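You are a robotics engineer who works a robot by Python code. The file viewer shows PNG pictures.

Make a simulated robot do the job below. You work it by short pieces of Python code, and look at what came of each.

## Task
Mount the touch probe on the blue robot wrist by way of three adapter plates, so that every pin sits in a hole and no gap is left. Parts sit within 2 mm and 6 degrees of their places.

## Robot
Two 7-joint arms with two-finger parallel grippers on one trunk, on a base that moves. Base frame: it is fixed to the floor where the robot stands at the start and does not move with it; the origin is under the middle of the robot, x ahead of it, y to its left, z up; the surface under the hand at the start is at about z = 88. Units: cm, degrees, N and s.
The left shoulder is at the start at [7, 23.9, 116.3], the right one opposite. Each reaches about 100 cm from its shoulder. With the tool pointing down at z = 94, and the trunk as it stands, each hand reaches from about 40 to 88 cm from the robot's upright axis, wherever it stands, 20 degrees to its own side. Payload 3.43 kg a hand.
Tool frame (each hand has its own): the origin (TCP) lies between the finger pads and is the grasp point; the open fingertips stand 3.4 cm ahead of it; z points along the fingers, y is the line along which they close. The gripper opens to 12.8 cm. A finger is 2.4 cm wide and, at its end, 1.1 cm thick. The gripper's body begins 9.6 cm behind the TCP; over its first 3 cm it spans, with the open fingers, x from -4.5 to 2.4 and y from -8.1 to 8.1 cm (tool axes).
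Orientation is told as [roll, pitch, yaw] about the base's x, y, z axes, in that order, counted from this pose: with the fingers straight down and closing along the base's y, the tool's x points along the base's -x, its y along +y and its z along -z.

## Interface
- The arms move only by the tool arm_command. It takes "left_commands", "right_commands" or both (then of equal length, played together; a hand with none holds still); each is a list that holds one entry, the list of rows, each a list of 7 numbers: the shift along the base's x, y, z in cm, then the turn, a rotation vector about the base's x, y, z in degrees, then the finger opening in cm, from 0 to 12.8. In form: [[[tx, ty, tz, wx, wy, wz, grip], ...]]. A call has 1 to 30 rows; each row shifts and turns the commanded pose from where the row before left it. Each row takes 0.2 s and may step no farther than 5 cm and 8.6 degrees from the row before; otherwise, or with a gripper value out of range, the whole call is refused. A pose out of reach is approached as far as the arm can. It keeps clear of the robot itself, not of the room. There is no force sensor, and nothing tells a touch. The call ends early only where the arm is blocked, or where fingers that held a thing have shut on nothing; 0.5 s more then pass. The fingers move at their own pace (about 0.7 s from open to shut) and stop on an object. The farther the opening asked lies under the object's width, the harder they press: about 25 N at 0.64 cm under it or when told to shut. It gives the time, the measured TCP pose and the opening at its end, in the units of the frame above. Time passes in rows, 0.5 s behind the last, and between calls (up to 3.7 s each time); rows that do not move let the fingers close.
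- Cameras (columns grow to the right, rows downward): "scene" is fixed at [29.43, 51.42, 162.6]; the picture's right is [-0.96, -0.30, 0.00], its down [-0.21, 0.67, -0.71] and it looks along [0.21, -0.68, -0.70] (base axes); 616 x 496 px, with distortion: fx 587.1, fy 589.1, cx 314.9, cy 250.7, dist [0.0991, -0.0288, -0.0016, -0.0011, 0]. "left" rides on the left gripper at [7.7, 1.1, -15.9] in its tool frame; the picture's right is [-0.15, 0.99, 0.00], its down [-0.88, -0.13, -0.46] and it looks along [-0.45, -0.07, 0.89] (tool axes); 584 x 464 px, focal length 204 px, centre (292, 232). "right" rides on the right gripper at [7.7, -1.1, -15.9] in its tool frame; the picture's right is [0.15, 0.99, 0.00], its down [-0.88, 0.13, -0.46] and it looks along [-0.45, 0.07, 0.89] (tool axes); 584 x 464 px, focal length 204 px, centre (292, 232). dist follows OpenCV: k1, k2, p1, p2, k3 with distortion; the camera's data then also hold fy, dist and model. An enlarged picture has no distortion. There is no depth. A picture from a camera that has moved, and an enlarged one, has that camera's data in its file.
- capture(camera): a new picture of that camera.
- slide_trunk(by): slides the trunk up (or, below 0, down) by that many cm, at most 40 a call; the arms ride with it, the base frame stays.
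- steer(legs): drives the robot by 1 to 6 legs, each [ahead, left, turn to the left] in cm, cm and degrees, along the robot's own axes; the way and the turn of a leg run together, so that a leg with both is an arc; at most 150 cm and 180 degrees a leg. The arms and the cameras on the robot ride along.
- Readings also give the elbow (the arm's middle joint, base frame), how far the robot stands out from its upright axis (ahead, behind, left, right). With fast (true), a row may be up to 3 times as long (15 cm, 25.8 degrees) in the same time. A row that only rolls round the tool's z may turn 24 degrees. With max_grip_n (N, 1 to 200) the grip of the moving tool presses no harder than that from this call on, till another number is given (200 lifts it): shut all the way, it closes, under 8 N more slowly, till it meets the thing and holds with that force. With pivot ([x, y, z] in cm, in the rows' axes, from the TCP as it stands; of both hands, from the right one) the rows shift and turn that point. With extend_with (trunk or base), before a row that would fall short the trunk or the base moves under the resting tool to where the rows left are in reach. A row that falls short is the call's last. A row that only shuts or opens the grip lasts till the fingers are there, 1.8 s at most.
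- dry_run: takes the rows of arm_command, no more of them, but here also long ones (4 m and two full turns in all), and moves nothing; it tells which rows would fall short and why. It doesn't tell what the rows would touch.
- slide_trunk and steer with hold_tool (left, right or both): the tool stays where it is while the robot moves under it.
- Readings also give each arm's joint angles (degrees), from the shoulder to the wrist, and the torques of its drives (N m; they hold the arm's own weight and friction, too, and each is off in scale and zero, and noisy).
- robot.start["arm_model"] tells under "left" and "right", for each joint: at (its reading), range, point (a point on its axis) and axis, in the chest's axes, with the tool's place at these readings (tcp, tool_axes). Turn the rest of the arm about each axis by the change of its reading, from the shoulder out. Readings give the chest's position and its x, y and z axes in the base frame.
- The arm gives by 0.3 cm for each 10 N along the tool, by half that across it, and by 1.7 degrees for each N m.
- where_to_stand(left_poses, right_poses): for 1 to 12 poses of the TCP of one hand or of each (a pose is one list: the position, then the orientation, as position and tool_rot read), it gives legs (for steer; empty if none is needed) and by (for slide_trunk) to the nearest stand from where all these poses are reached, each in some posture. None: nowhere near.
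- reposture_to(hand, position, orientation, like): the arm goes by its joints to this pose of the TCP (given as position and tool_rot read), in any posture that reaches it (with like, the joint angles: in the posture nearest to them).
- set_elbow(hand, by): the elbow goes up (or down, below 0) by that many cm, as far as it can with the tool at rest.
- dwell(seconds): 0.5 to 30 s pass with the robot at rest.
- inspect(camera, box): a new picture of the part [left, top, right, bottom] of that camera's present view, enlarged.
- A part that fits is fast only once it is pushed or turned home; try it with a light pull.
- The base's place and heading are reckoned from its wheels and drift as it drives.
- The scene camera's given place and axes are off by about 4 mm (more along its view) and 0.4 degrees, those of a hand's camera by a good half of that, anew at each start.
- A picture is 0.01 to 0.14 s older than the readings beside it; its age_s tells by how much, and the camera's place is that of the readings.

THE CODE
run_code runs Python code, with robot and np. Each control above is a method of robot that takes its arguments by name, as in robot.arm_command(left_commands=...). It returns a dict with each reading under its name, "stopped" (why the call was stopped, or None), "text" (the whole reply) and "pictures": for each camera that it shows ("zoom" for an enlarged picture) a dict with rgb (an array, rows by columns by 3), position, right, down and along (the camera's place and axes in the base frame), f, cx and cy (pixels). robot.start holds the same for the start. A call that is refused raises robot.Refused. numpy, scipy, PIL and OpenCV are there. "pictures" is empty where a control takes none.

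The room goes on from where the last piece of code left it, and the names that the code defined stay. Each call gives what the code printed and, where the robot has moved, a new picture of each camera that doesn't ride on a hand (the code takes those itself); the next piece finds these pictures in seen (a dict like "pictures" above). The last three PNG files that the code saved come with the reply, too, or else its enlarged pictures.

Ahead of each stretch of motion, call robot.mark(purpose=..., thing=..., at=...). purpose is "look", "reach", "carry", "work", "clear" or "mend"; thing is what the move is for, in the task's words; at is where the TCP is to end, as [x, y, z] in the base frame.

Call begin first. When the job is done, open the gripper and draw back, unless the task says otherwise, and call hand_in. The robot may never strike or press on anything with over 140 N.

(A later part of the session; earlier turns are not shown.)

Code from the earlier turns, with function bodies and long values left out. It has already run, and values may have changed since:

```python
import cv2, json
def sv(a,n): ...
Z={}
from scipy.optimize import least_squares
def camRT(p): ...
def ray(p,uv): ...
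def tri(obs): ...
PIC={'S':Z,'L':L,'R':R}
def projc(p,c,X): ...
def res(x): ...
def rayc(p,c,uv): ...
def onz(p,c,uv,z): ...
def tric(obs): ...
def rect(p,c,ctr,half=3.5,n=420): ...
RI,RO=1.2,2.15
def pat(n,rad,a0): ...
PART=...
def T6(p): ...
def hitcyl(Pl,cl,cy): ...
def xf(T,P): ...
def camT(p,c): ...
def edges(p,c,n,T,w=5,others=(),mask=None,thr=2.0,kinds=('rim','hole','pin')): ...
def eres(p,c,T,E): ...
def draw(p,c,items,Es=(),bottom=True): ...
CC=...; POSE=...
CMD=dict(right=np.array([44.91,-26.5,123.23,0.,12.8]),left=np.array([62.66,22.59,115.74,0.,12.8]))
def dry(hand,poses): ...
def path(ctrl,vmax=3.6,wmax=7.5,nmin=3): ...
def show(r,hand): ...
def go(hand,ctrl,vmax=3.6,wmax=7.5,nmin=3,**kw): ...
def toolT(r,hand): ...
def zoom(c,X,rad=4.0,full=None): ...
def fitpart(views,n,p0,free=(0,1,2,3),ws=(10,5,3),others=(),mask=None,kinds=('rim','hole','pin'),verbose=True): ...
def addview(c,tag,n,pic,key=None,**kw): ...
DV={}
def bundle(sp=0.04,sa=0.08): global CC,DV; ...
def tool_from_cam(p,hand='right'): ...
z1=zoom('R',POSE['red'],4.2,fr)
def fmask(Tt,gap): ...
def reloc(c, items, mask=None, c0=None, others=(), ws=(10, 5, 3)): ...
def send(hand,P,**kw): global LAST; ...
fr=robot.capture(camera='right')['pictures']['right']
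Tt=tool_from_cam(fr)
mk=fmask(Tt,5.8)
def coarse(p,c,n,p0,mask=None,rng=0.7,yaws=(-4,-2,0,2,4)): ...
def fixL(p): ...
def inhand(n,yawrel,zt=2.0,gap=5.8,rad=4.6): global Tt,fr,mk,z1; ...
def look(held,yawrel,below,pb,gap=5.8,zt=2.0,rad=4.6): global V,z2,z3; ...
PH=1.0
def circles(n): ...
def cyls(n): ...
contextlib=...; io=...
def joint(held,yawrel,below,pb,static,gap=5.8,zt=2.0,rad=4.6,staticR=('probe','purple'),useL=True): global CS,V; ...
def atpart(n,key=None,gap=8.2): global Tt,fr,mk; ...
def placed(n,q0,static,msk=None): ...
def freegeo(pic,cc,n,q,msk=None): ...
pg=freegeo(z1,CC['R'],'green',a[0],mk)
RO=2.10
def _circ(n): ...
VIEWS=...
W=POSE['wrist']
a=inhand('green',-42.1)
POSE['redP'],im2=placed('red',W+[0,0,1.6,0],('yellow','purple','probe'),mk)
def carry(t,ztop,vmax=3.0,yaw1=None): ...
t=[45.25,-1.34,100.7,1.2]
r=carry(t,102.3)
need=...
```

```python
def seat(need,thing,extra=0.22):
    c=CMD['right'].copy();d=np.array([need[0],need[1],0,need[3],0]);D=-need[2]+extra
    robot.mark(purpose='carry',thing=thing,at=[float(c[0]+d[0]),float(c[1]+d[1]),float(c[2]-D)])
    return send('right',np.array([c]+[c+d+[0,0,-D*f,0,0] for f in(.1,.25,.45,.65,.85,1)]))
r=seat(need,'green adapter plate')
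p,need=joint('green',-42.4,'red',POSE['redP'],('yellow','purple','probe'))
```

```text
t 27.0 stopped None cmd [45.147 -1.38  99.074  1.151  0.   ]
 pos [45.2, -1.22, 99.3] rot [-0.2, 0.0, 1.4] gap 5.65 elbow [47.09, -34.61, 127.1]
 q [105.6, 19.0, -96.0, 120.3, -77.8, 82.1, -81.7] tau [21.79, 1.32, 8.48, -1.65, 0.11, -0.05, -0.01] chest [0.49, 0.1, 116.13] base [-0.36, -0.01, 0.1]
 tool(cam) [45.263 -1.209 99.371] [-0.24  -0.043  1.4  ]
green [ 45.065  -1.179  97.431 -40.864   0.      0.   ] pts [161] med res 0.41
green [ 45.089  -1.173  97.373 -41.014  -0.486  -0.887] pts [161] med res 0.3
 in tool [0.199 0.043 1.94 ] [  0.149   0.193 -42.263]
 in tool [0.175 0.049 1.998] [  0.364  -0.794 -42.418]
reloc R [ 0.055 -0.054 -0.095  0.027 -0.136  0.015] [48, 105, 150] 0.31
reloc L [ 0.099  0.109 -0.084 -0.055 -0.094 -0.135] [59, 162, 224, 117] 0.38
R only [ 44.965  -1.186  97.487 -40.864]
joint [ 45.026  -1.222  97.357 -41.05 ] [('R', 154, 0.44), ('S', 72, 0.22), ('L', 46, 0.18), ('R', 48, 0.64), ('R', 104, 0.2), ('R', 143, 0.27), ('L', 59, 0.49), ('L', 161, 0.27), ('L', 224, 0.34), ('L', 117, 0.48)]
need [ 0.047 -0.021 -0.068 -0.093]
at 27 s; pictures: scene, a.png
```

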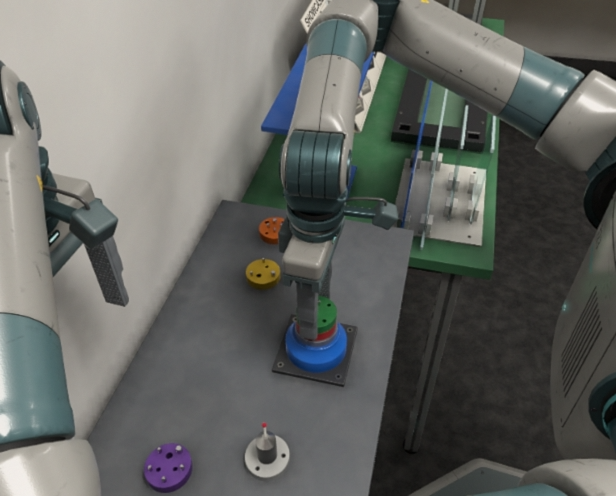

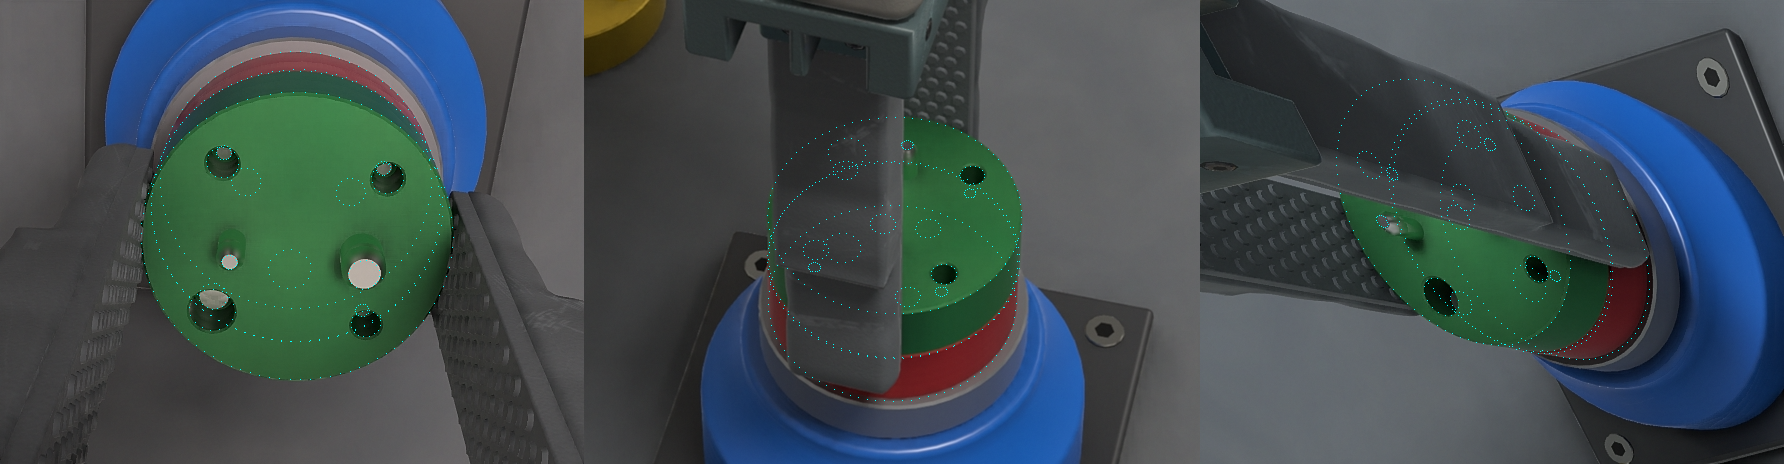

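```python
c=CMD['right'].copy()
robot.mark(purpose='clear',thing='green adapter plate',at=[float(v) for v in c[:3]])
r=send('right',np.array([c,np.r_[c[:4],8.2]]))
G=POSE['yellow'];g=[float(G[0]-.03),float(G[1]-.12),91.55,-16,8.2]
ctrl=[[c[0],c[1],103.2,c[3],8.2],[c[0]+3,c[1]-2,104,-2,8.2],[g[0],g[1],101.5,-16,8.2],g]
print(path([CMD['right']]+ctrl,3.2))
robot.mark(purpose='reach',thing='yellow adapter plate',at=g[:3])
r=go('right',ctrl,vmax=3.2)
im=atpart('yellow')
POSE['greenP'],im2=placed('green',POSE['redP']+[0,0,1.6,-45],('purple','probe'),mk)
sv(np.hstack([im,im2]),'a.png')
```

```text
t 28.3 stopped None cmd [45.147 -1.38  99.074  1.151  8.2  ]
 pos [45.26, -1.5, 99.2] rot [-0.2, 0.1, 1.4] gap 8.14 elbow [47.41, -34.81, 126.96]
 q [105.5, 19.1, -96.0, 120.2, -77.8, 82.2, -81.9] tau [22.47, 1.15, 9.14, -1.2, 0.26, 0.1, -0.02] chest [0.49, 0.1, 116.13] base [-0.36, -0.01, 0.1]
[[ 45.147  -1.38   99.074   1.151   8.2  ]
 [ 45.187  -1.407 100.321   1.109   8.2  ]
 [ 45.704  -1.751 102.718   0.566   8.2  ]
 [ 47.933  -3.39  103.689  -1.941   8.2  ]
 [ 50.238  -5.471 103.398  -4.954   8.2  ]
 [ 52.469  -7.601 102.925  -7.996   8.2  ]
 [ 54.628  -9.706 102.159 -10.988   8.2  ]
 [ 56.428 -11.463 100.353 -13.484   8.2  ]
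 [ 57.561 -12.569  97.684 -15.056   8.2  ]
 [ 58.098 -13.093  94.662 -15.8     8.2  ]
 [ 58.227 -13.219  92.59  -15.98    8.2  ]
 [ 58.242 -13.233  91.55  -16.      8.2  ]]
t 31.6 stopped None cmd [ 58.242 -13.233  91.55  -16.      8.2  ]
 pos [58.52, -13.31, 91.44] rot [-0.2, 0.3, -15.7] gap 8.14 elbow [44.82, -43.72, 120.65]
 q [97.6, 32.0, -102.0, 105.2, -85.7, 80.7, -92.1] tau [24.31, -1.35, 9.49, -0.11, 0.2, 0.11, 0.13] chest [0.51, 0.05, 116.17] base [-0.36, -0.01, 0.1]
 tool(cam) [ 58.538 -13.26   91.736] [ -0.145   0.308 -15.83 ]
yellow [ 58.29  -13.213  89.672  76.896   0.      0.   ] pts [167] med res 0.2
 in tool [ 0.241 -0.017  2.065]
reloc L [ 0.158  0.025 -0.126 -0.182 -0.158 -0.181] [59, 224, 117] 0.42
green [ 45.031  -1.205  97.352 -41.075   0.      0.   ] pts [196, 196] med res 0.26
green [ 45.031  -1.208  97.349 -41.13   -0.266   0.183] pts [197, 196] med res 0.25
expected [ 45.072  -1.243  97.289 -41.143]
at 32 s; pictures: scene, a.png
```

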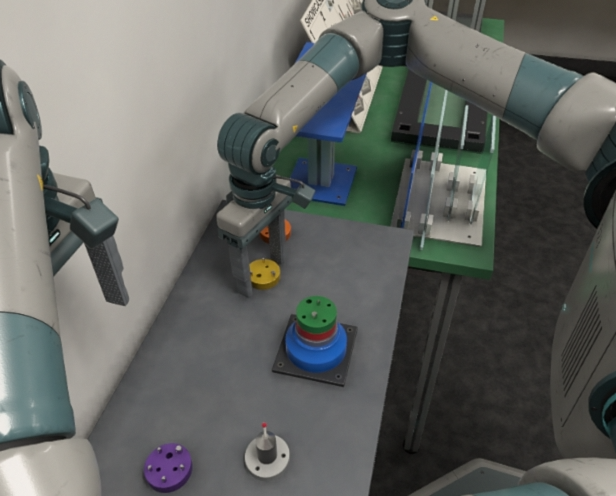

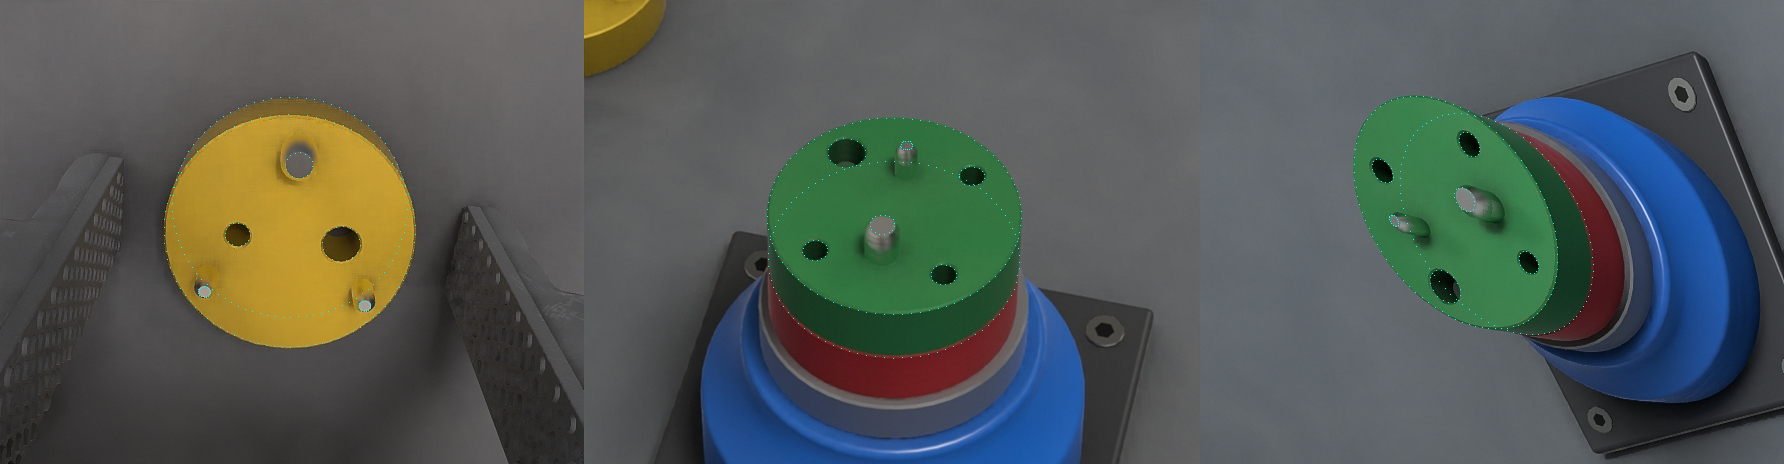

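```python
c=CMD['right'].copy()
r=send('right',np.array([c,np.r_[c[:4],0],np.r_[c[:4],0]]))
a=inhand('yellow',92.7)
sv(fr['rgb'],'b.png')
zs=zoom('S',POSE['redP'][:3]+[0,1.5,0],3);sv(np.hstack([draw(z1,CC['R'],[('yellow',T6(a[1]))]),zs['rgb'][:464]]),'a.png')
```

```text
t 32.5 stopped None cmd [ 58.242 -13.233  91.55  -16.      0.   ]
 pos [58.59, -13.12, 91.52] rot [0.0, 0.0, -15.7] gap 5.67 elbow [44.82, -43.72, 120.65]
 q [97.6, 31.9, -102.0, 105.3, -85.9, 80.6, -91.9] tau [24.45, -0.43, 9.91, 0.01, 0.3, 0.22, 0.1] chest [0.51, 0.05, 116.17] base [-0.36, -0.01, 0.1]
 tool(cam) [ 58.415 -13.073  91.642] [ -0.056   0.051 -15.739]
yellow [ 58.254 -12.992  89.59   76.697   0.      0.   ] pts [144] med res 0.26
yellow [ 58.28  -12.997  89.533  76.647  -0.306  -0.872] pts [143] med res 0.17
 in tool [0.175 0.036 2.053] [-0.054 -0.054 92.436]
 in tool [0.149 0.038 2.109] [-0.973  0.043 92.385]
at 32 s; pictures: scene, b.png, a.png
```

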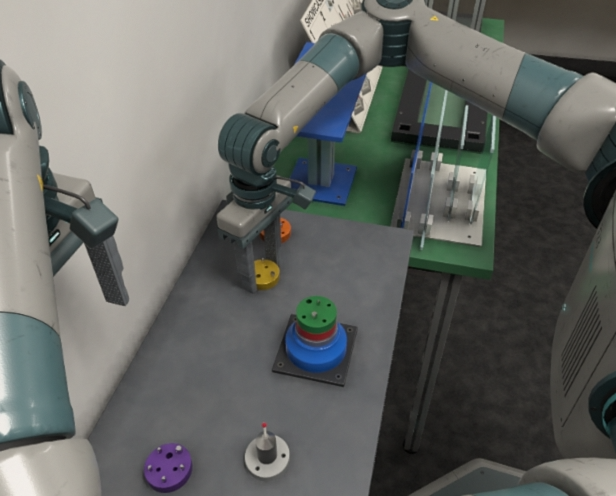

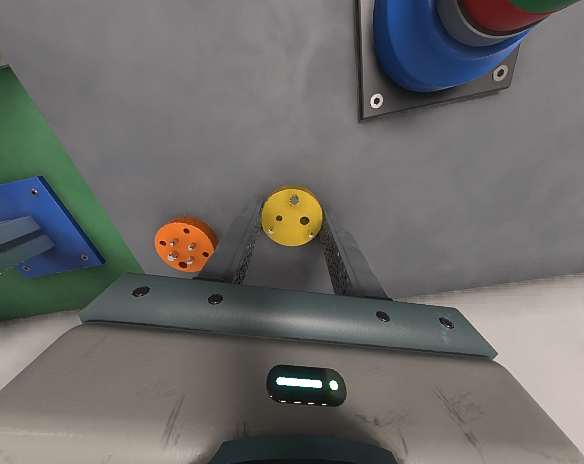

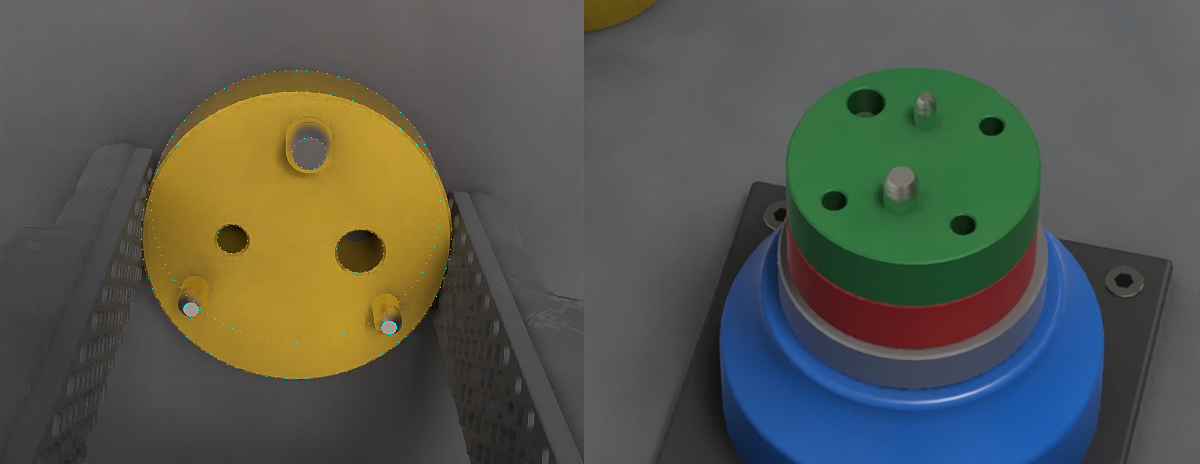

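```python
t=[45.12,-1.36,102.5,1.3]
robot.mark(purpose='carry',thing='yellow adapter plate',at=[t[0],t[1],100.9])
r=carry(t,104.3,yaw1=-13)
if not r['stopped']: p,need=joint('yellow',92.4,'green',POSE['greenP'],('purple','probe'))
```

```text
t 35.4 stopped None cmd [ 45.12  -1.36 102.5    1.3    0.  ]
 pos [45.19, -1.02, 102.91] rot [-0.4, 0.1, 1.4] gap 5.67 elbow [46.57, -34.89, 129.62]
 q [108.9, 18.9, -93.8, 118.8, -73.3, 83.9, -83.0] tau [21.5, 0.67, 9.51, -1.43, 0.2, -0.04, 0.14] chest [0.51, 0.11, 116.18] base [-0.36, -0.01, 0.1]
 tool(cam) [ 45.379  -1.038 103.097] [-0.279 -0.094  1.332]
yellow [ 45.201  -1.017 101.061  93.775   0.      0.   ] pts [145] med res 0.34
yellow [ 45.232  -1.015 100.996  93.683  -0.283  -1.137] pts [142] med res 0.19
 in tool [0.181 0.035 2.036] [ 0.082 -0.283 92.443]
 in tool [0.15  0.037 2.101] [-1.034  0.073 92.348]
reloc R [ 0.124 -0.166 -0.133  0.104 -0.169 -0.025] [48, 107, 206] 0.29
reloc L [ 0.131  0.012 -0.139 -0.205 -0.14  -0.155] [61, 224, 117] 0.43
R only [ 44.953  -0.992 101.09   93.775]
joint [ 45.01   -1.015 100.991  93.665] [('R', 143, 0.32), ('S', 39, 0.41), ('L', 35, 0.16), ('R', 19, 0.22), ('S', 40, 0.27), ('L', 34, 0.27), ('R', 48, 0.56), ('R', 107, 0.2), ('R', 204, 0.26), ('L', 61, 0.35), ('L', 224, 0.37), ('L', 117, 0.51)]
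need [ 0.021 -0.189 -2.039  0.26 ]
at 35 s; pictures: scene, a.png
```

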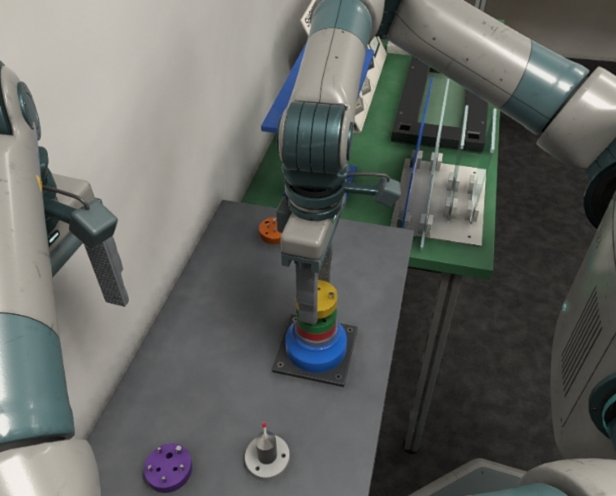

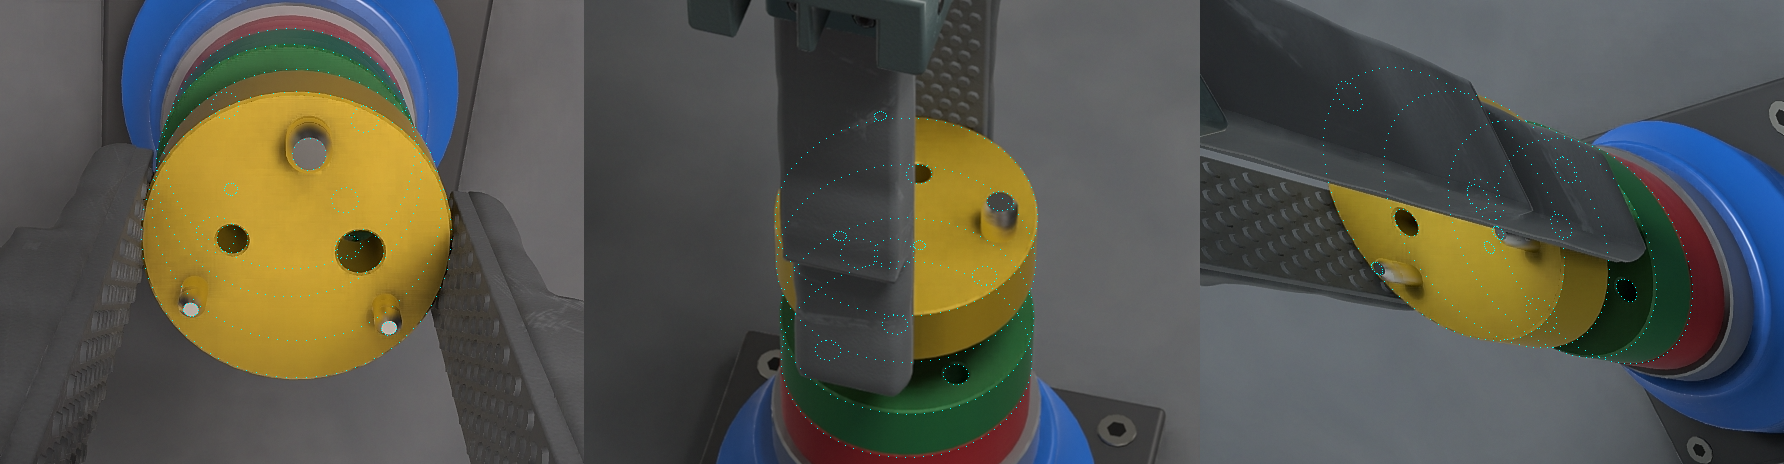

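```python
c=CMD['right'].copy();d=np.array([.02,-.13,0,.2,0])
r=send('right',np.array([c,c+d*.6+[0,0,-.3,0,0],c+d+[0,0,-.55,0,0]]))
p,need=joint('yellow',92.4,'green',POSE['greenP'],('purple','probe'))
```

```text
t 36.2 stopped None cmd [ 45.14  -1.49 101.95   1.5    0.  ]
 pos [45.26, -1.38, 102.16] rot [-0.3, 0.1, 1.4] gap 5.67 elbow [46.24, -35.11, 129.22]
 q [108.3, 19.3, -94.3, 119.5, -74.1, 83.5, -82.7] tau [22.06, 1.23, 8.76, -1.22, 0.17, 0.02, 0.07] chest [0.5, 0.1, 116.18] base [-0.36, -0.01, 0.1]
 tool(cam) [ 45.172  -1.216 102.354] [-0.208 -0.062  1.207]
yellow [ 44.994  -1.191 100.317  93.623   0.      0.   ] pts [145] med res 0.32
yellow [ 45.024  -1.189 100.252  93.55   -0.213  -1.121] pts [142] med res 0.18
 in tool [0.18  0.035 2.037] [ 0.053 -0.211 92.416]
 in tool [0.15  0.037 2.102] [-1.053  0.072 92.34 ]
reloc R [ 0.018 -0.063 -0.091  0.056 -0.171 -0.158] [48, 106, 199] 0.32
reloc L [ 0.153  0.03  -0.109 -0.167 -0.166 -0.172] [59, 224, 117] 0.44
R only [ 44.888  -1.252 100.363  93.623]
joint [ 44.957  -1.296 100.243  93.634] [('R', 144, 0.32), ('S', 39, 0.27), ('L', 30, 0.1), ('R', 10, 0.21), ('S', 28, 0.27), ('L', 20, 0.34), ('R', 48, 0.54), ('R', 106, 0.2), ('R', 201, 0.32), ('L', 59, 0.34), ('L', 224, 0.37), ('L', 117, 0.5)]
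need [ 0.074  0.091 -1.291  0.291]
at 36 s; pictures: scene, a.png
```

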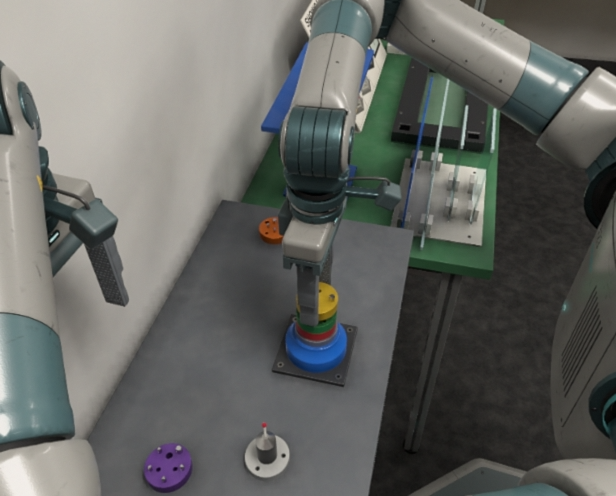

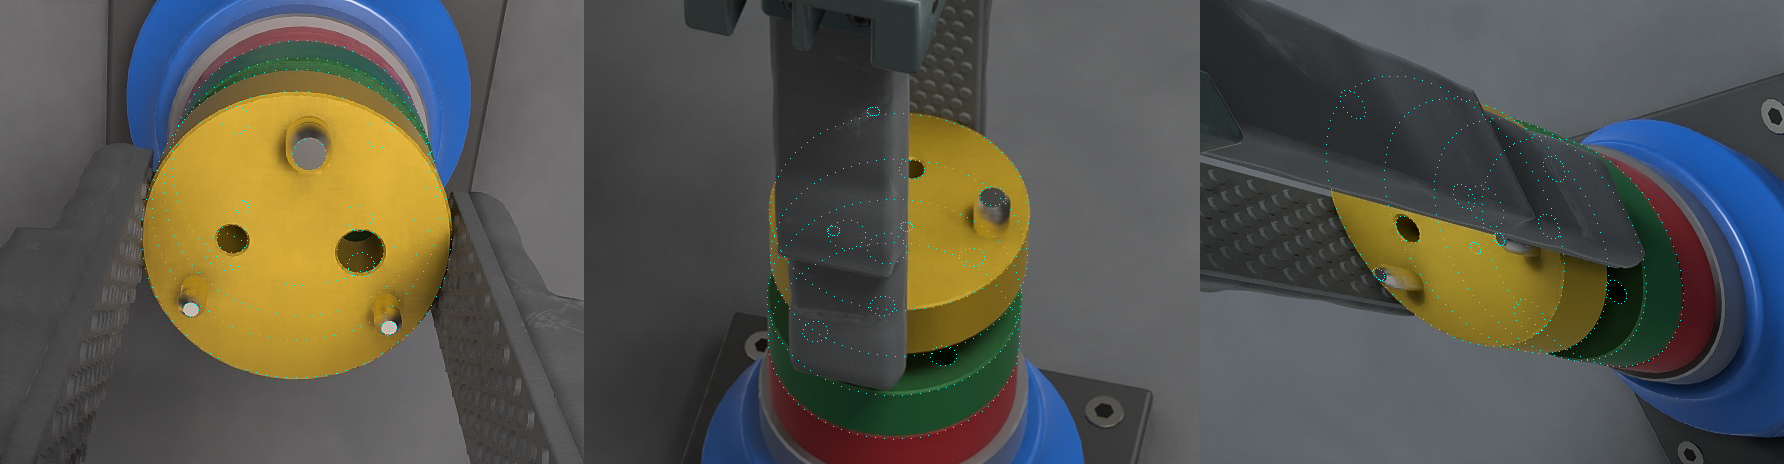

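```python
r=seat(need,'yellow adapter plate',0.25)
p,need=joint('yellow',92.4,'green',POSE['greenP'],('purple','probe'))
for ya in(66,60,45):
    print(ya,dry('right',[[45.2,-1.4,106,3],[46,17.3,104,ya],[46,17.3,93.2,ya],[46,17.3,106,ya-20],[45.1,-1.3,106,ya-131],[45.1,-1.3,103.7,ya-131],[45.1,-1.3,113,ya-131],[45,-15,116,ya-131]])['text'])
```

```text
t 37.6 stopped None cmd [ 45.214  -1.399 100.409   1.791   0.   ]
 pos [45.37, -1.39, 100.91] rot [-0.2, 0.0, 1.9] gap 5.67 elbow [46.65, -35.03, 128.11]
 q [107.0, 19.3, -95.0, 119.7, -75.9, 82.9, -83.1] tau [18.49, 0.68, 5.91, -0.04, 0.64, 0.13, 0.07] chest [0.49, 0.08, 116.33] base [-0.36, -0.01, 0.1]
 tool(cam) [ 45.47   -1.405 101.042] [-0.088 -0.024  1.713]
yellow [45.288 -1.378 99.009 93.989  0.     0.   ] pts [146] med res 0.37
yellow [45.319 -1.374 98.943 93.999  0.008 -1.047] pts [141] med res 0.2
 in tool [0.182 0.035 2.033] [ 0.021 -0.089 92.276]
 in tool [0.15  0.038 2.099] [-1.024 -0.024 92.285]
reloc R [ 0.204 -0.145 -0.146 -0.011 -0.067 -0.123] [48, 103, 202] 0.31
reloc L [ 0.084  0.061 -0.071 -0.193 -0.116 -0.056] [59, 224, 117] 0.44
R only [45.067 -1.236 99.074 93.989]
joint [45.122 -1.261 98.967 93.986] [('R', 143, 0.36), ('S', 38, 0.23), ('L', 23, 0.05), ('R', 48, 0.49), ('R', 103, 0.17), ('R', 169, 0.24), ('L', 59, 0.33), ('L', 224, 0.38), ('L', 117, 0.5)]
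need [-0.091  0.056 -0.015 -0.06 ]
66 every row is in reach
60 every row is in reach
45 every row is in reach
at 38 s; pictures: scene, a.png
```

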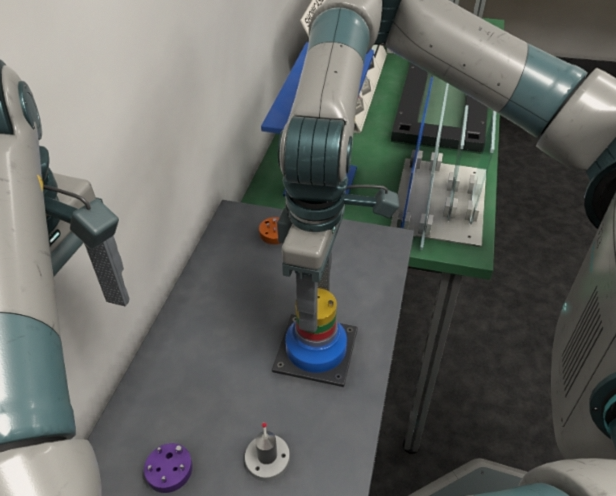

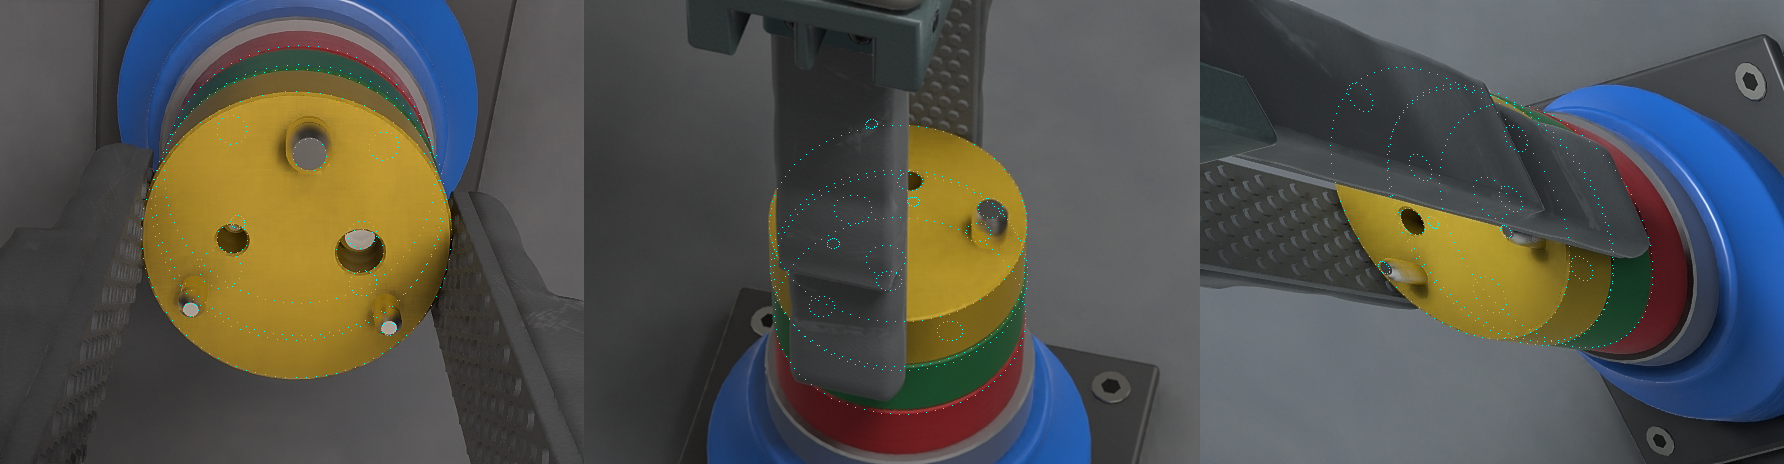

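```python
def drawc(p,c,q,cs):
    im=np.asarray(p['rgb']).astype(np.uint8).copy();a=np.linspace(0,2*np.pi,60)
    for z,r_ in cs:
        for u,v in projc(p,c,xf(T6(q),np.c_[r_*np.cos(a),r_*np.sin(a),np.full(60,z)])):
            if 0<=u<im.shape[1] and 0<=v<im.shape[0]: im[int(v),int(u)]=(0,255,255)
    return im
sv(np.hstack([drawc(PIC[c_]['probe'],CC[c_]+DV.get(c_+'0',0),POSE['probe'],[(0,1.3),(3.6,1.3),(4.8,.4),(7.6,.3)])[:464] for c_ in 'SLR']),'a.png')
c=CMD['right'].copy();c[4]=8.2
G=POSE['probe'];g=[float(G[0]),float(G[1]-.15),93.15,60,7.0]
ctrl=[[c[0],c[1],105,c[3],8.2],[c[0],c[1]+3,105.8,10,8.2],[g[0],g[1],104.5,58,7.6],[g[0],g[1],99,60,7],g]
print(path([c]+ctrl,3.2))
```

```text
[[ 45.214  -1.399 100.409   1.791   8.2  ]
 [ 45.214  -1.369 101.632   1.874   8.2  ]
 [ 45.214  -0.996 104.043   2.895   8.2  ]
 [ 45.233   1.092 105.527   8.748   8.185]
 [ 45.322   3.478 105.528  15.915   8.115]
 [ 45.425   5.824 105.413  23.083   8.033]
 [ 45.534   8.154 105.248  30.25    7.947]
 [ 45.647  10.474 105.043  37.418   7.856]
 [ 45.759  12.775 104.692  44.585   7.75 ]
 [ 45.869  15.041 104.041  51.753   7.612]
 [ 45.967  17.048 102.315  58.522   7.364]
 [ 45.972  17.137  99.266  59.607   7.118]
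 [ 45.972  17.137  96.208  59.92    7.024]
 [ 45.972  17.137  94.169  59.992   7.002]
 [ 45.972  17.137  93.15   60.      7.   ]]
at 38 s; pictures: a.png
```

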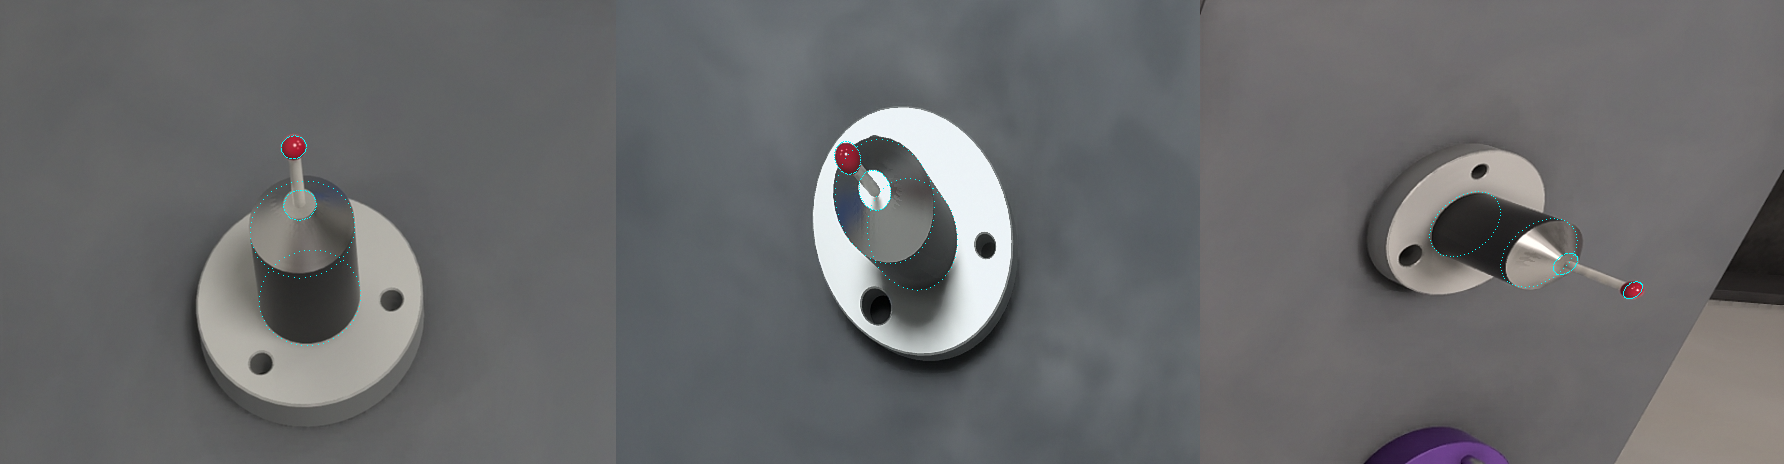

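```python
c=CMD['right'].copy()
robot.mark(purpose='clear',thing='yellow adapter plate',at=[float(c[0]),float(c[1]),float(c[2]+.35)])
e=np.r_[c[:4]+[0,0,.35,0],8.2]
r=send('right',np.array([c,e]))
g[4]=6.0
ctrl=[[c[0],c[1],105,c[3],8.2],[c[0],c[1]+3,105.8,10,8.2],[g[0],g[1],103,58,6.6],[g[0],g[1],98.5,60,6],g]
robot.mark(purpose='reach',thing='touch probe',at=g[:3])
r=go('right',ctrl,vmax=3.2)
im=atpart('probe',gap=6.0)
sv(fr['rgb'],'b.png');fl=robot.capture(camera='left')['pictures']['left'];sv(fl['rgb'],'c.png')
sv(im,'a.png')
```

```text
t 38.5 stopped None cmd [ 45.214  -1.399 100.759   1.791   8.2  ]
 pos [45.19, -1.53, 100.74] rot [-0.2, 0.1, 1.9] gap 8.18 elbow [46.82, -35.3, 127.87]
 q [106.9, 19.4, -95.0, 119.9, -75.9, 82.9, -83.0] tau [21.9, 0.77, 8.59, -1.85, 0.28, 0.1, 0.14] chest [0.53, 0.08, 116.3] base [-0.36, -0.01, 0.1]
t 41.6 stopped None cmd [45.972 17.137 93.15  60.     6.   ]
 pos [45.85, 17.08, 93.47] rot [-0.1, 0.2, 60.0] gap 6.2 elbow [49.15, -16.67, 120.9]
 q [96.4, -5.7, -95.1, 96.6, -84.5, 83.6, -138.2] tau [22.76, 1.47, 9.19, -0.84, 0.21, -0.04, 0.08] chest [0.55, 0.21, 116.34] base [-0.36, -0.01, 0.1]
 tool(cam) [45.934 17.408 93.506] [ 0.024  0.034 59.994]
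probe [ 45.948  17.485  89.017 -45.479   0.      0.   ] pts [91] med res 0.35
 in tool [-0.076  0.024  4.489]
at 42 s; pictures: scene, b.png, c.png, a.png
```

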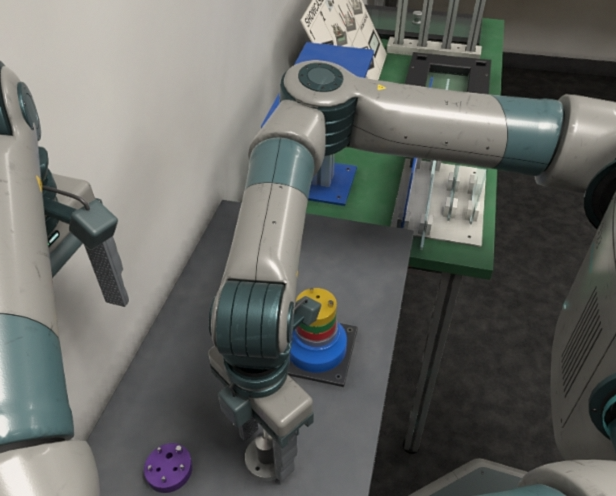

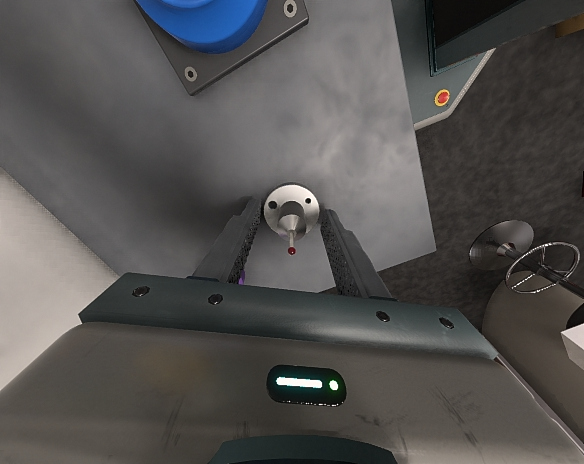

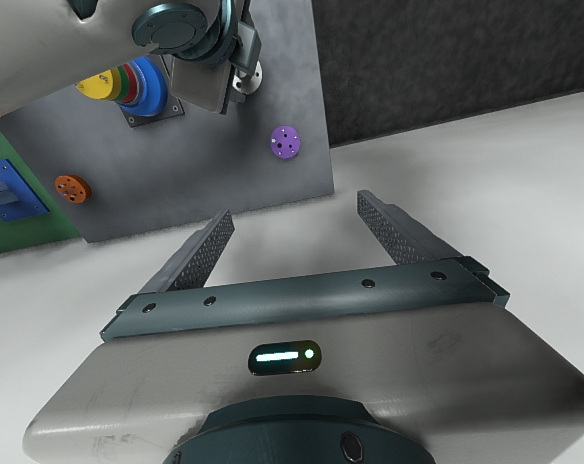

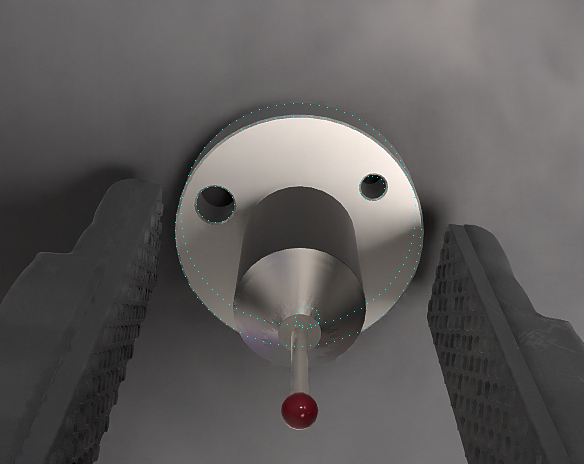

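```python
c=CMD['right'].copy()
r=send('right',np.array([c,np.r_[c[:4],0],np.r_[c[:4],0]]))
_c2=_circ
def _circ(n):
    c=_c2(n)
    if n=='probe': c+=[('pin',0,0,3.68,1.3,32),('pin',0,0,4.8,0.4,16)]
    return c
a=inhand('probe',-105,zt=4.45,gap=2.6)
fl=robot.capture(camera='left')['pictures']['left']
q0=np.array([45.1,-1.26,98.95,94.])
cl=reloc('L',[(zoom('L',POSE[k],7 if k=='base' else 4.6,fl),k,POSE[k]) for k in('base','purple')],mk,others=[('yellow',T6(q0))],ws=(14,8,4,3))
V=[(zoom('S',q0-[0,0,1.5,0],5.5),CC['S']),(zoom('L',q0-[0,0,1.5,0],7.5,fl),cl)]
py,_=fitpart(V[:1],'yellow',q0,ws=(5,3),free=(0,1,3));py2,_=fitpart(V,'yellow',q0,ws=(5,3))
sv(np.hstack([draw(z1,CC['R'],[('probe',T6(a[0]))],a[2])]+[draw(*v,[('yellow',T6(py))])[:464] for v in V]),'a.png')
```

```text
t 42.3 stopped None cmd [45.972 17.137 93.15  60.     0.   ]
 pos [45.83, 17.03, 93.47] rot [0.0, 0.3, 60.0] gap 2.53 elbow [49.33, -16.84, 120.75]
 q [96.4, -5.7, -95.1, 96.7, -84.5, 83.6, -138.2] tau [23.24, 1.9, 9.66, -0.69, 0.39, 0.24, 0.12] chest [0.55, 0.22, 116.34] base [-0.36, -0.01, 0.1]
 tool(cam) [45.911 17.364 93.502] [ 0.055  0.071 60.002]
probe [ 45.897  17.461  89.077 -43.379   0.      0.   ] pts [63] med res 0.27
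probe [ 45.876  17.421  89.327 -42.474   0.83   -0.199] pts [66] med res 0.42
 in tool [-0.082  0.056  4.425] [   0.081   -0.037 -103.381]
 in tool [-0.037  0.055  4.175] [   0.827    0.376 -102.473]
reloc L [-0.024  0.224 -0.128  0.011 -0.058 -0.111] [29, 224] 0.34
yellow [45.141 -1.27  98.95  93.878  0.     0.   ] pts [115] med res 0.34
yellow [45.152 -1.342 98.872 94.336  0.     0.   ] pts [113, 61] med res 0.32
at 42 s; pictures: scene, a.png
```

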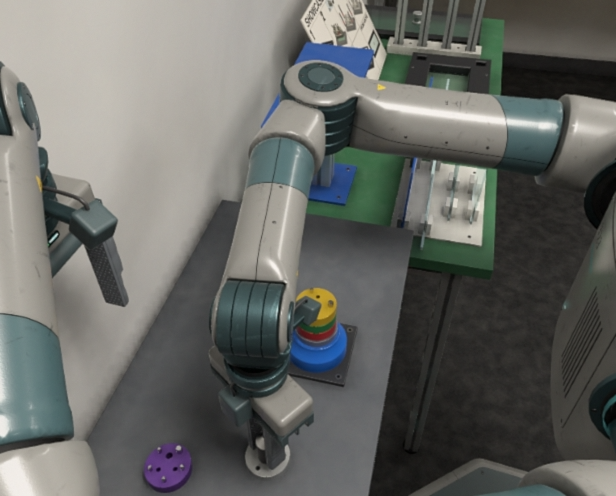

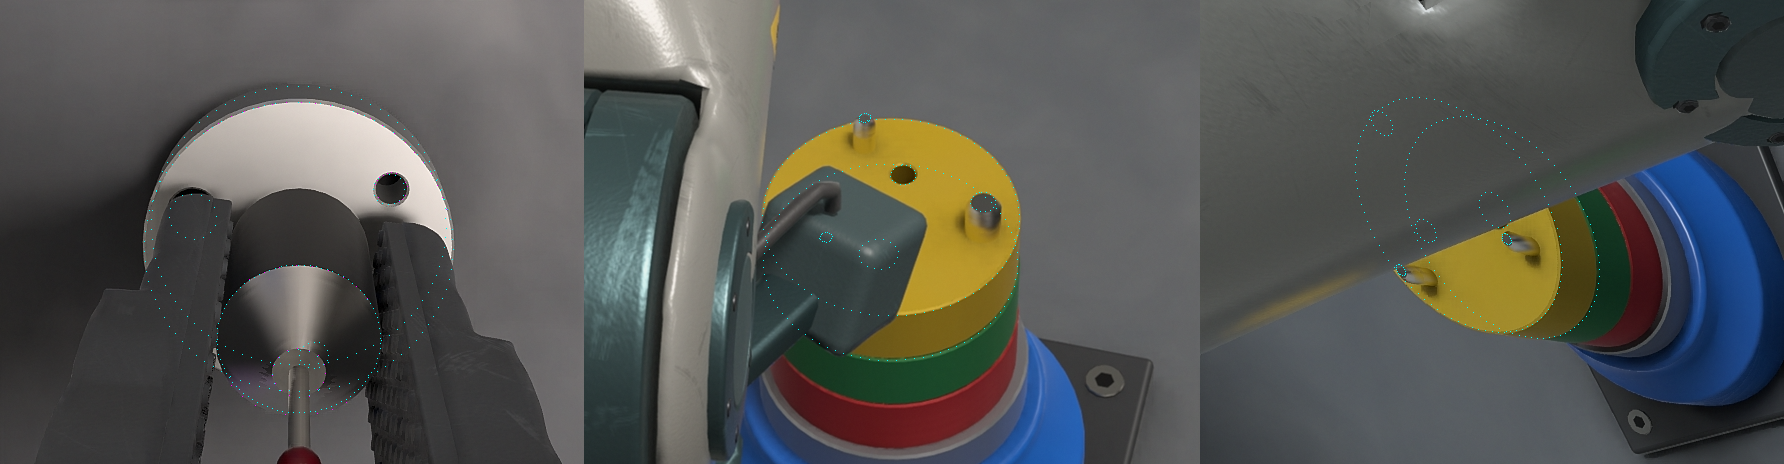

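```python
POSE['yellowP']=np.array([45.142,-1.285,98.93,94.0])
PART['orange']=dict(R=2.9,h=1.6,holes=pat(4,RO,0),pins=pat(4,RI,-45),off=-45)
hb=onz(Z['orange'],CC['S'],(256.5,201.5),89.48);ho=onz(Z['orange'],CC['S'],(357.5,267.5),89.48)
q=np.r_[(hb+ho)/2,np.degrees(np.arctan2(*(hb-ho)[1::-1]))]
POSE['orange']=fitpart([(PIC[c_]['orange'],CC[c_]+DV.get(c_+'0',0)) for c_ in 'SLR'],'orange',q,ws=(6,4,3))[0][:4]
t=[45.09,-1.30,105.85,-71.5]
robot.mark(purpose='carry',thing='touch probe',at=[t[0],t[1],104.3])
c=CMD['right'].copy();P0=np.array([c+[0,0,dz,0,0] for dz in(0,.5,1.4)])
P=path([P0[-1],[c[0]-.1,c[1]-1.5,107.8,18,0],[t[0],t[1],107.8,t[3],0],t+[0]],3.0,8.2)
r=send('right',np.vstack([P0,P[1:]]))
fr=robot.capture(camera='right')['pictures']['right'];sv(fr['rgb'],'b.png');sv(robot.capture(camera='left')['pictures']['left']['rgb'],'c.png')
if not r['stopped']: p,need=joint('probe',-104.5,'yellow',POSE['yellowP'],('purple','orange'),gap=2.6,zt=4.4,staticR=())
```

```text
orange [ 60.126 -24.161  89.457 -25.477   0.      0.   ] pts [210, 211, 232] med res 0.26
t 46.7 stopped None cmd [ 45.09  -1.3  105.85 -71.5    0.  ]
 pos [45.12, -1.23, 106.02] rot [-0.2, 0.0, -71.3] gap 2.53 elbow [43.67, -34.54, 136.18]
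 q [119.1, 18.6, -100.6, 117.5, -65.6, 77.3, -15.0] tau [21.83, 2.65, 8.95, -2.72, 0.3, 0.02, 0.12] chest [0.56, 0.14, 116.12] base [-0.36, -0.01, 0.1]
 tool(cam) [ 45.156  -1.212 106.144] [ -0.171  -0.126 -71.448]
probe [  45.19    -1.172  101.999 -174.586    0.       0.   ] pts [69] med res 0.36
probe [  45.226   -1.186  102.007 -173.502   -0.289   -0.627] pts [71] med res 0.27
 in tool [0.036 0.057 4.145] [  -0.161    0.138 -103.137]
 in tool [0.012 0.086 4.137] [   0.2      0.731 -102.054]
reloc R [ 0.013 -0.038 -0.172  0.139  0.06  -0.111] [48] 0.48
reloc L [-0.038  0.138 -0.123 -0.092 -0.058 -0.088] [59, 224, 140] 0.32
R only [  45.145   -1.015  102.116 -174.586]
joint [  45.187   -1.082  101.849 -174.326] [('R', 70, 0.45), ('S', 56, 0.5), ('L', 51, 0.65), ('R', 18, 0.27), ('S', 33, 0.32), ('L', 35, 0.3), ('R', 48, 0.42), ('L', 59, 0.45), ('L', 224, 0.36), ('L', 211, 0.3)]
need [-0.045 -0.203 -1.719 -1.674]
at 47 s; pictures: scene, b.png, c.png, a.png
```

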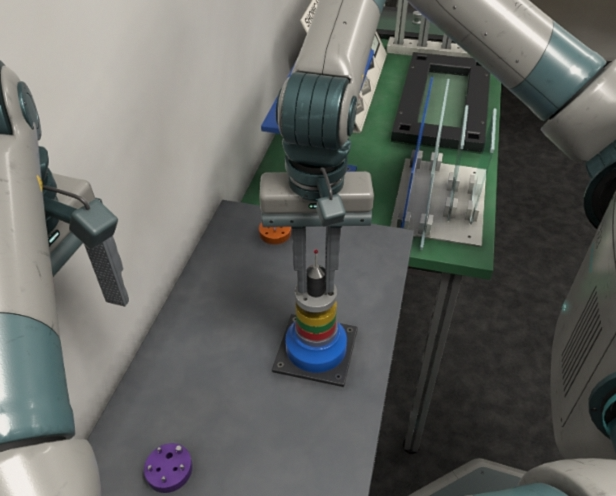

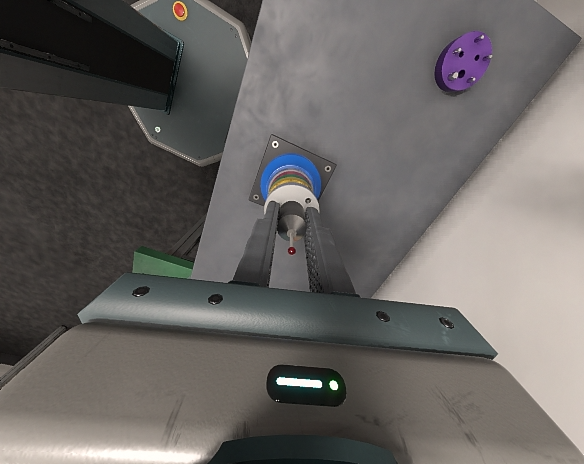

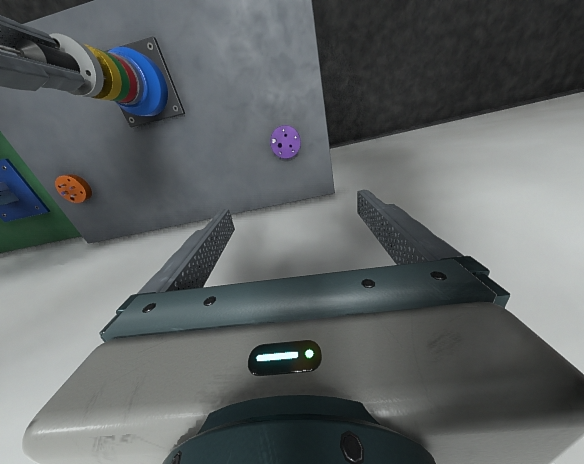

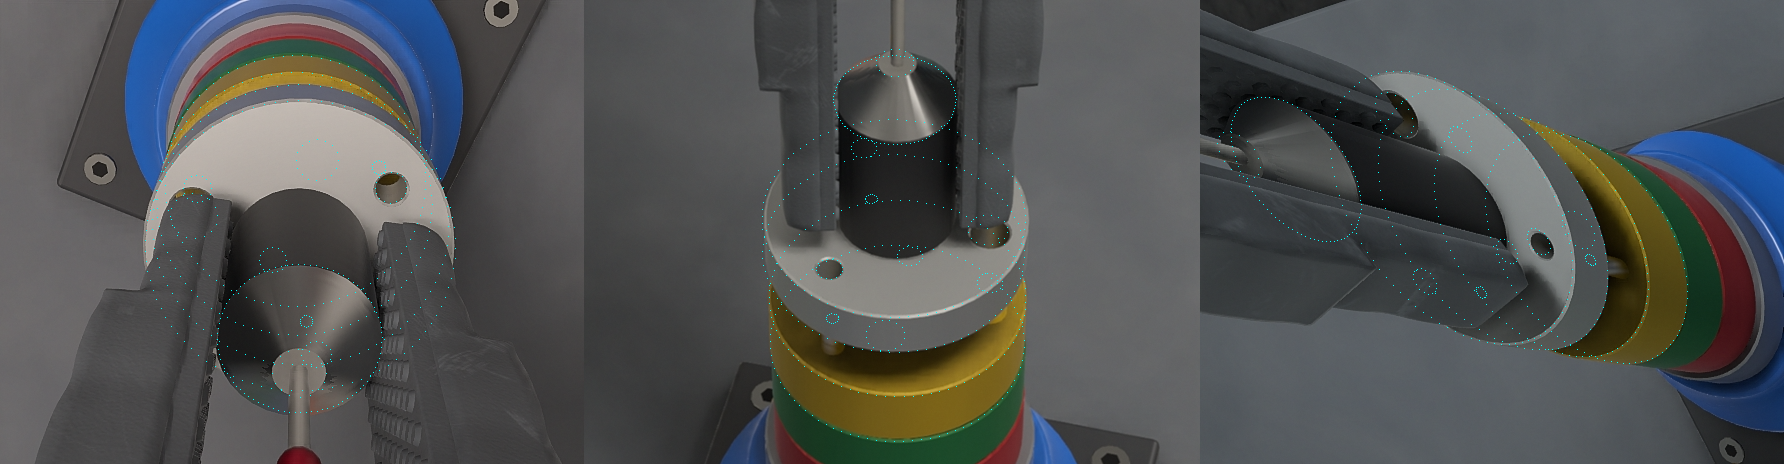

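```python
def _circ(n):
    c=_c2(n)
    if n=='probe': c=[('rim',0,0,0,2.84,72)]+c[1:]+[('pin',0,0,3.68,1.3,32)]
    return c
p,need=joint('probe',-103.5,'yellow',POSE['yellowP'],('purple','orange'),gap=2.6,zt=4.3,staticR=('purple',))
fl=robot.capture(camera='left')['pictures']['left'];B=p[:3]+[0,0,7.55];obs=[]
for c_,ff in(('R',fr),('S',None),('L',fl)):
    zz=zoom(c_,B,1,ff);im=np.asarray(zz['rgb']).astype(float);uv=projc(zz,CS[c_],B)[0]
    yy,xx=np.mgrid[:im.shape[0],:im.shape[1]];m=(im[...,0]>1.7*im[...,1])&(im[...,0]>25)&(np.hypot(xx-uv[0],yy-uv[1])<60)
    if m.sum()>50:
        hull=cv2.convexHull(np.c_[xx[m],yy[m]].astype(np.int32));M=cv2.moments(hull);o_=(M['m10']/M['m00']+.5,M['m01']/M['m00']+.5);obs.append((zz,CS[c_],o_));print(c_,uv,o_,m.sum(),onz(zz,CS[c_],o_,B[2]))
print(tric(obs),B)
```

```text
tool(cam) [ 45.156  -1.212 106.144] [ -0.171  -0.126 -71.448]
probe [  45.166   -1.132  102.103 -174.872    0.       0.   ] pts [55] med res 0.13
probe [  45.163   -1.13   102.101 -174.991    0.033    0.082] pts [53] med res 0.12
 in tool [0.082 0.047 4.04 ] [  -0.162    0.137 -103.424]
 in tool [0.085 0.045 4.042] [  -0.202    0.057 -103.543]
reloc R [ 0.08  -0.154 -0.196 -0.062 -0.049 -0.142] [48, 208] 0.4
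reloc L [-0.027  0.12  -0.129 -0.118 -0.073 -0.09 ] [59, 224, 198] 0.35
R only [  45.124   -0.923  102.215 -174.872]
joint [  45.117   -0.94   102.109 -174.871] [('R', 59, 0.26), ('S', 28, 0.58), ('L', 21, 0.73), ('R', 5, 1.02), ('S', 31, 0.23), ('L', 23, 0.21), ('R', 48, 0.46), ('R', 207, 0.32), ('L', 59, 0.43), ('L', 224, 0.33), ('L', 212, 0.33)]
need [ 0.025 -0.345 -1.979 -1.129]
R [288.8   246.616] (290.5272975432211, 237.6744009705793) 1667 [ 45.078  -0.816 109.659]
S [313.295 254.113] (314.5164986251146, 259.6866788878704) 561 [ 45.045  -0.792 109.659]
(array([ 45.075,  -0.841, 109.613]), array([0.015, 0.015])) [ 45.117  -0.94  109.659]
at 47 s; pictures: a.png
```

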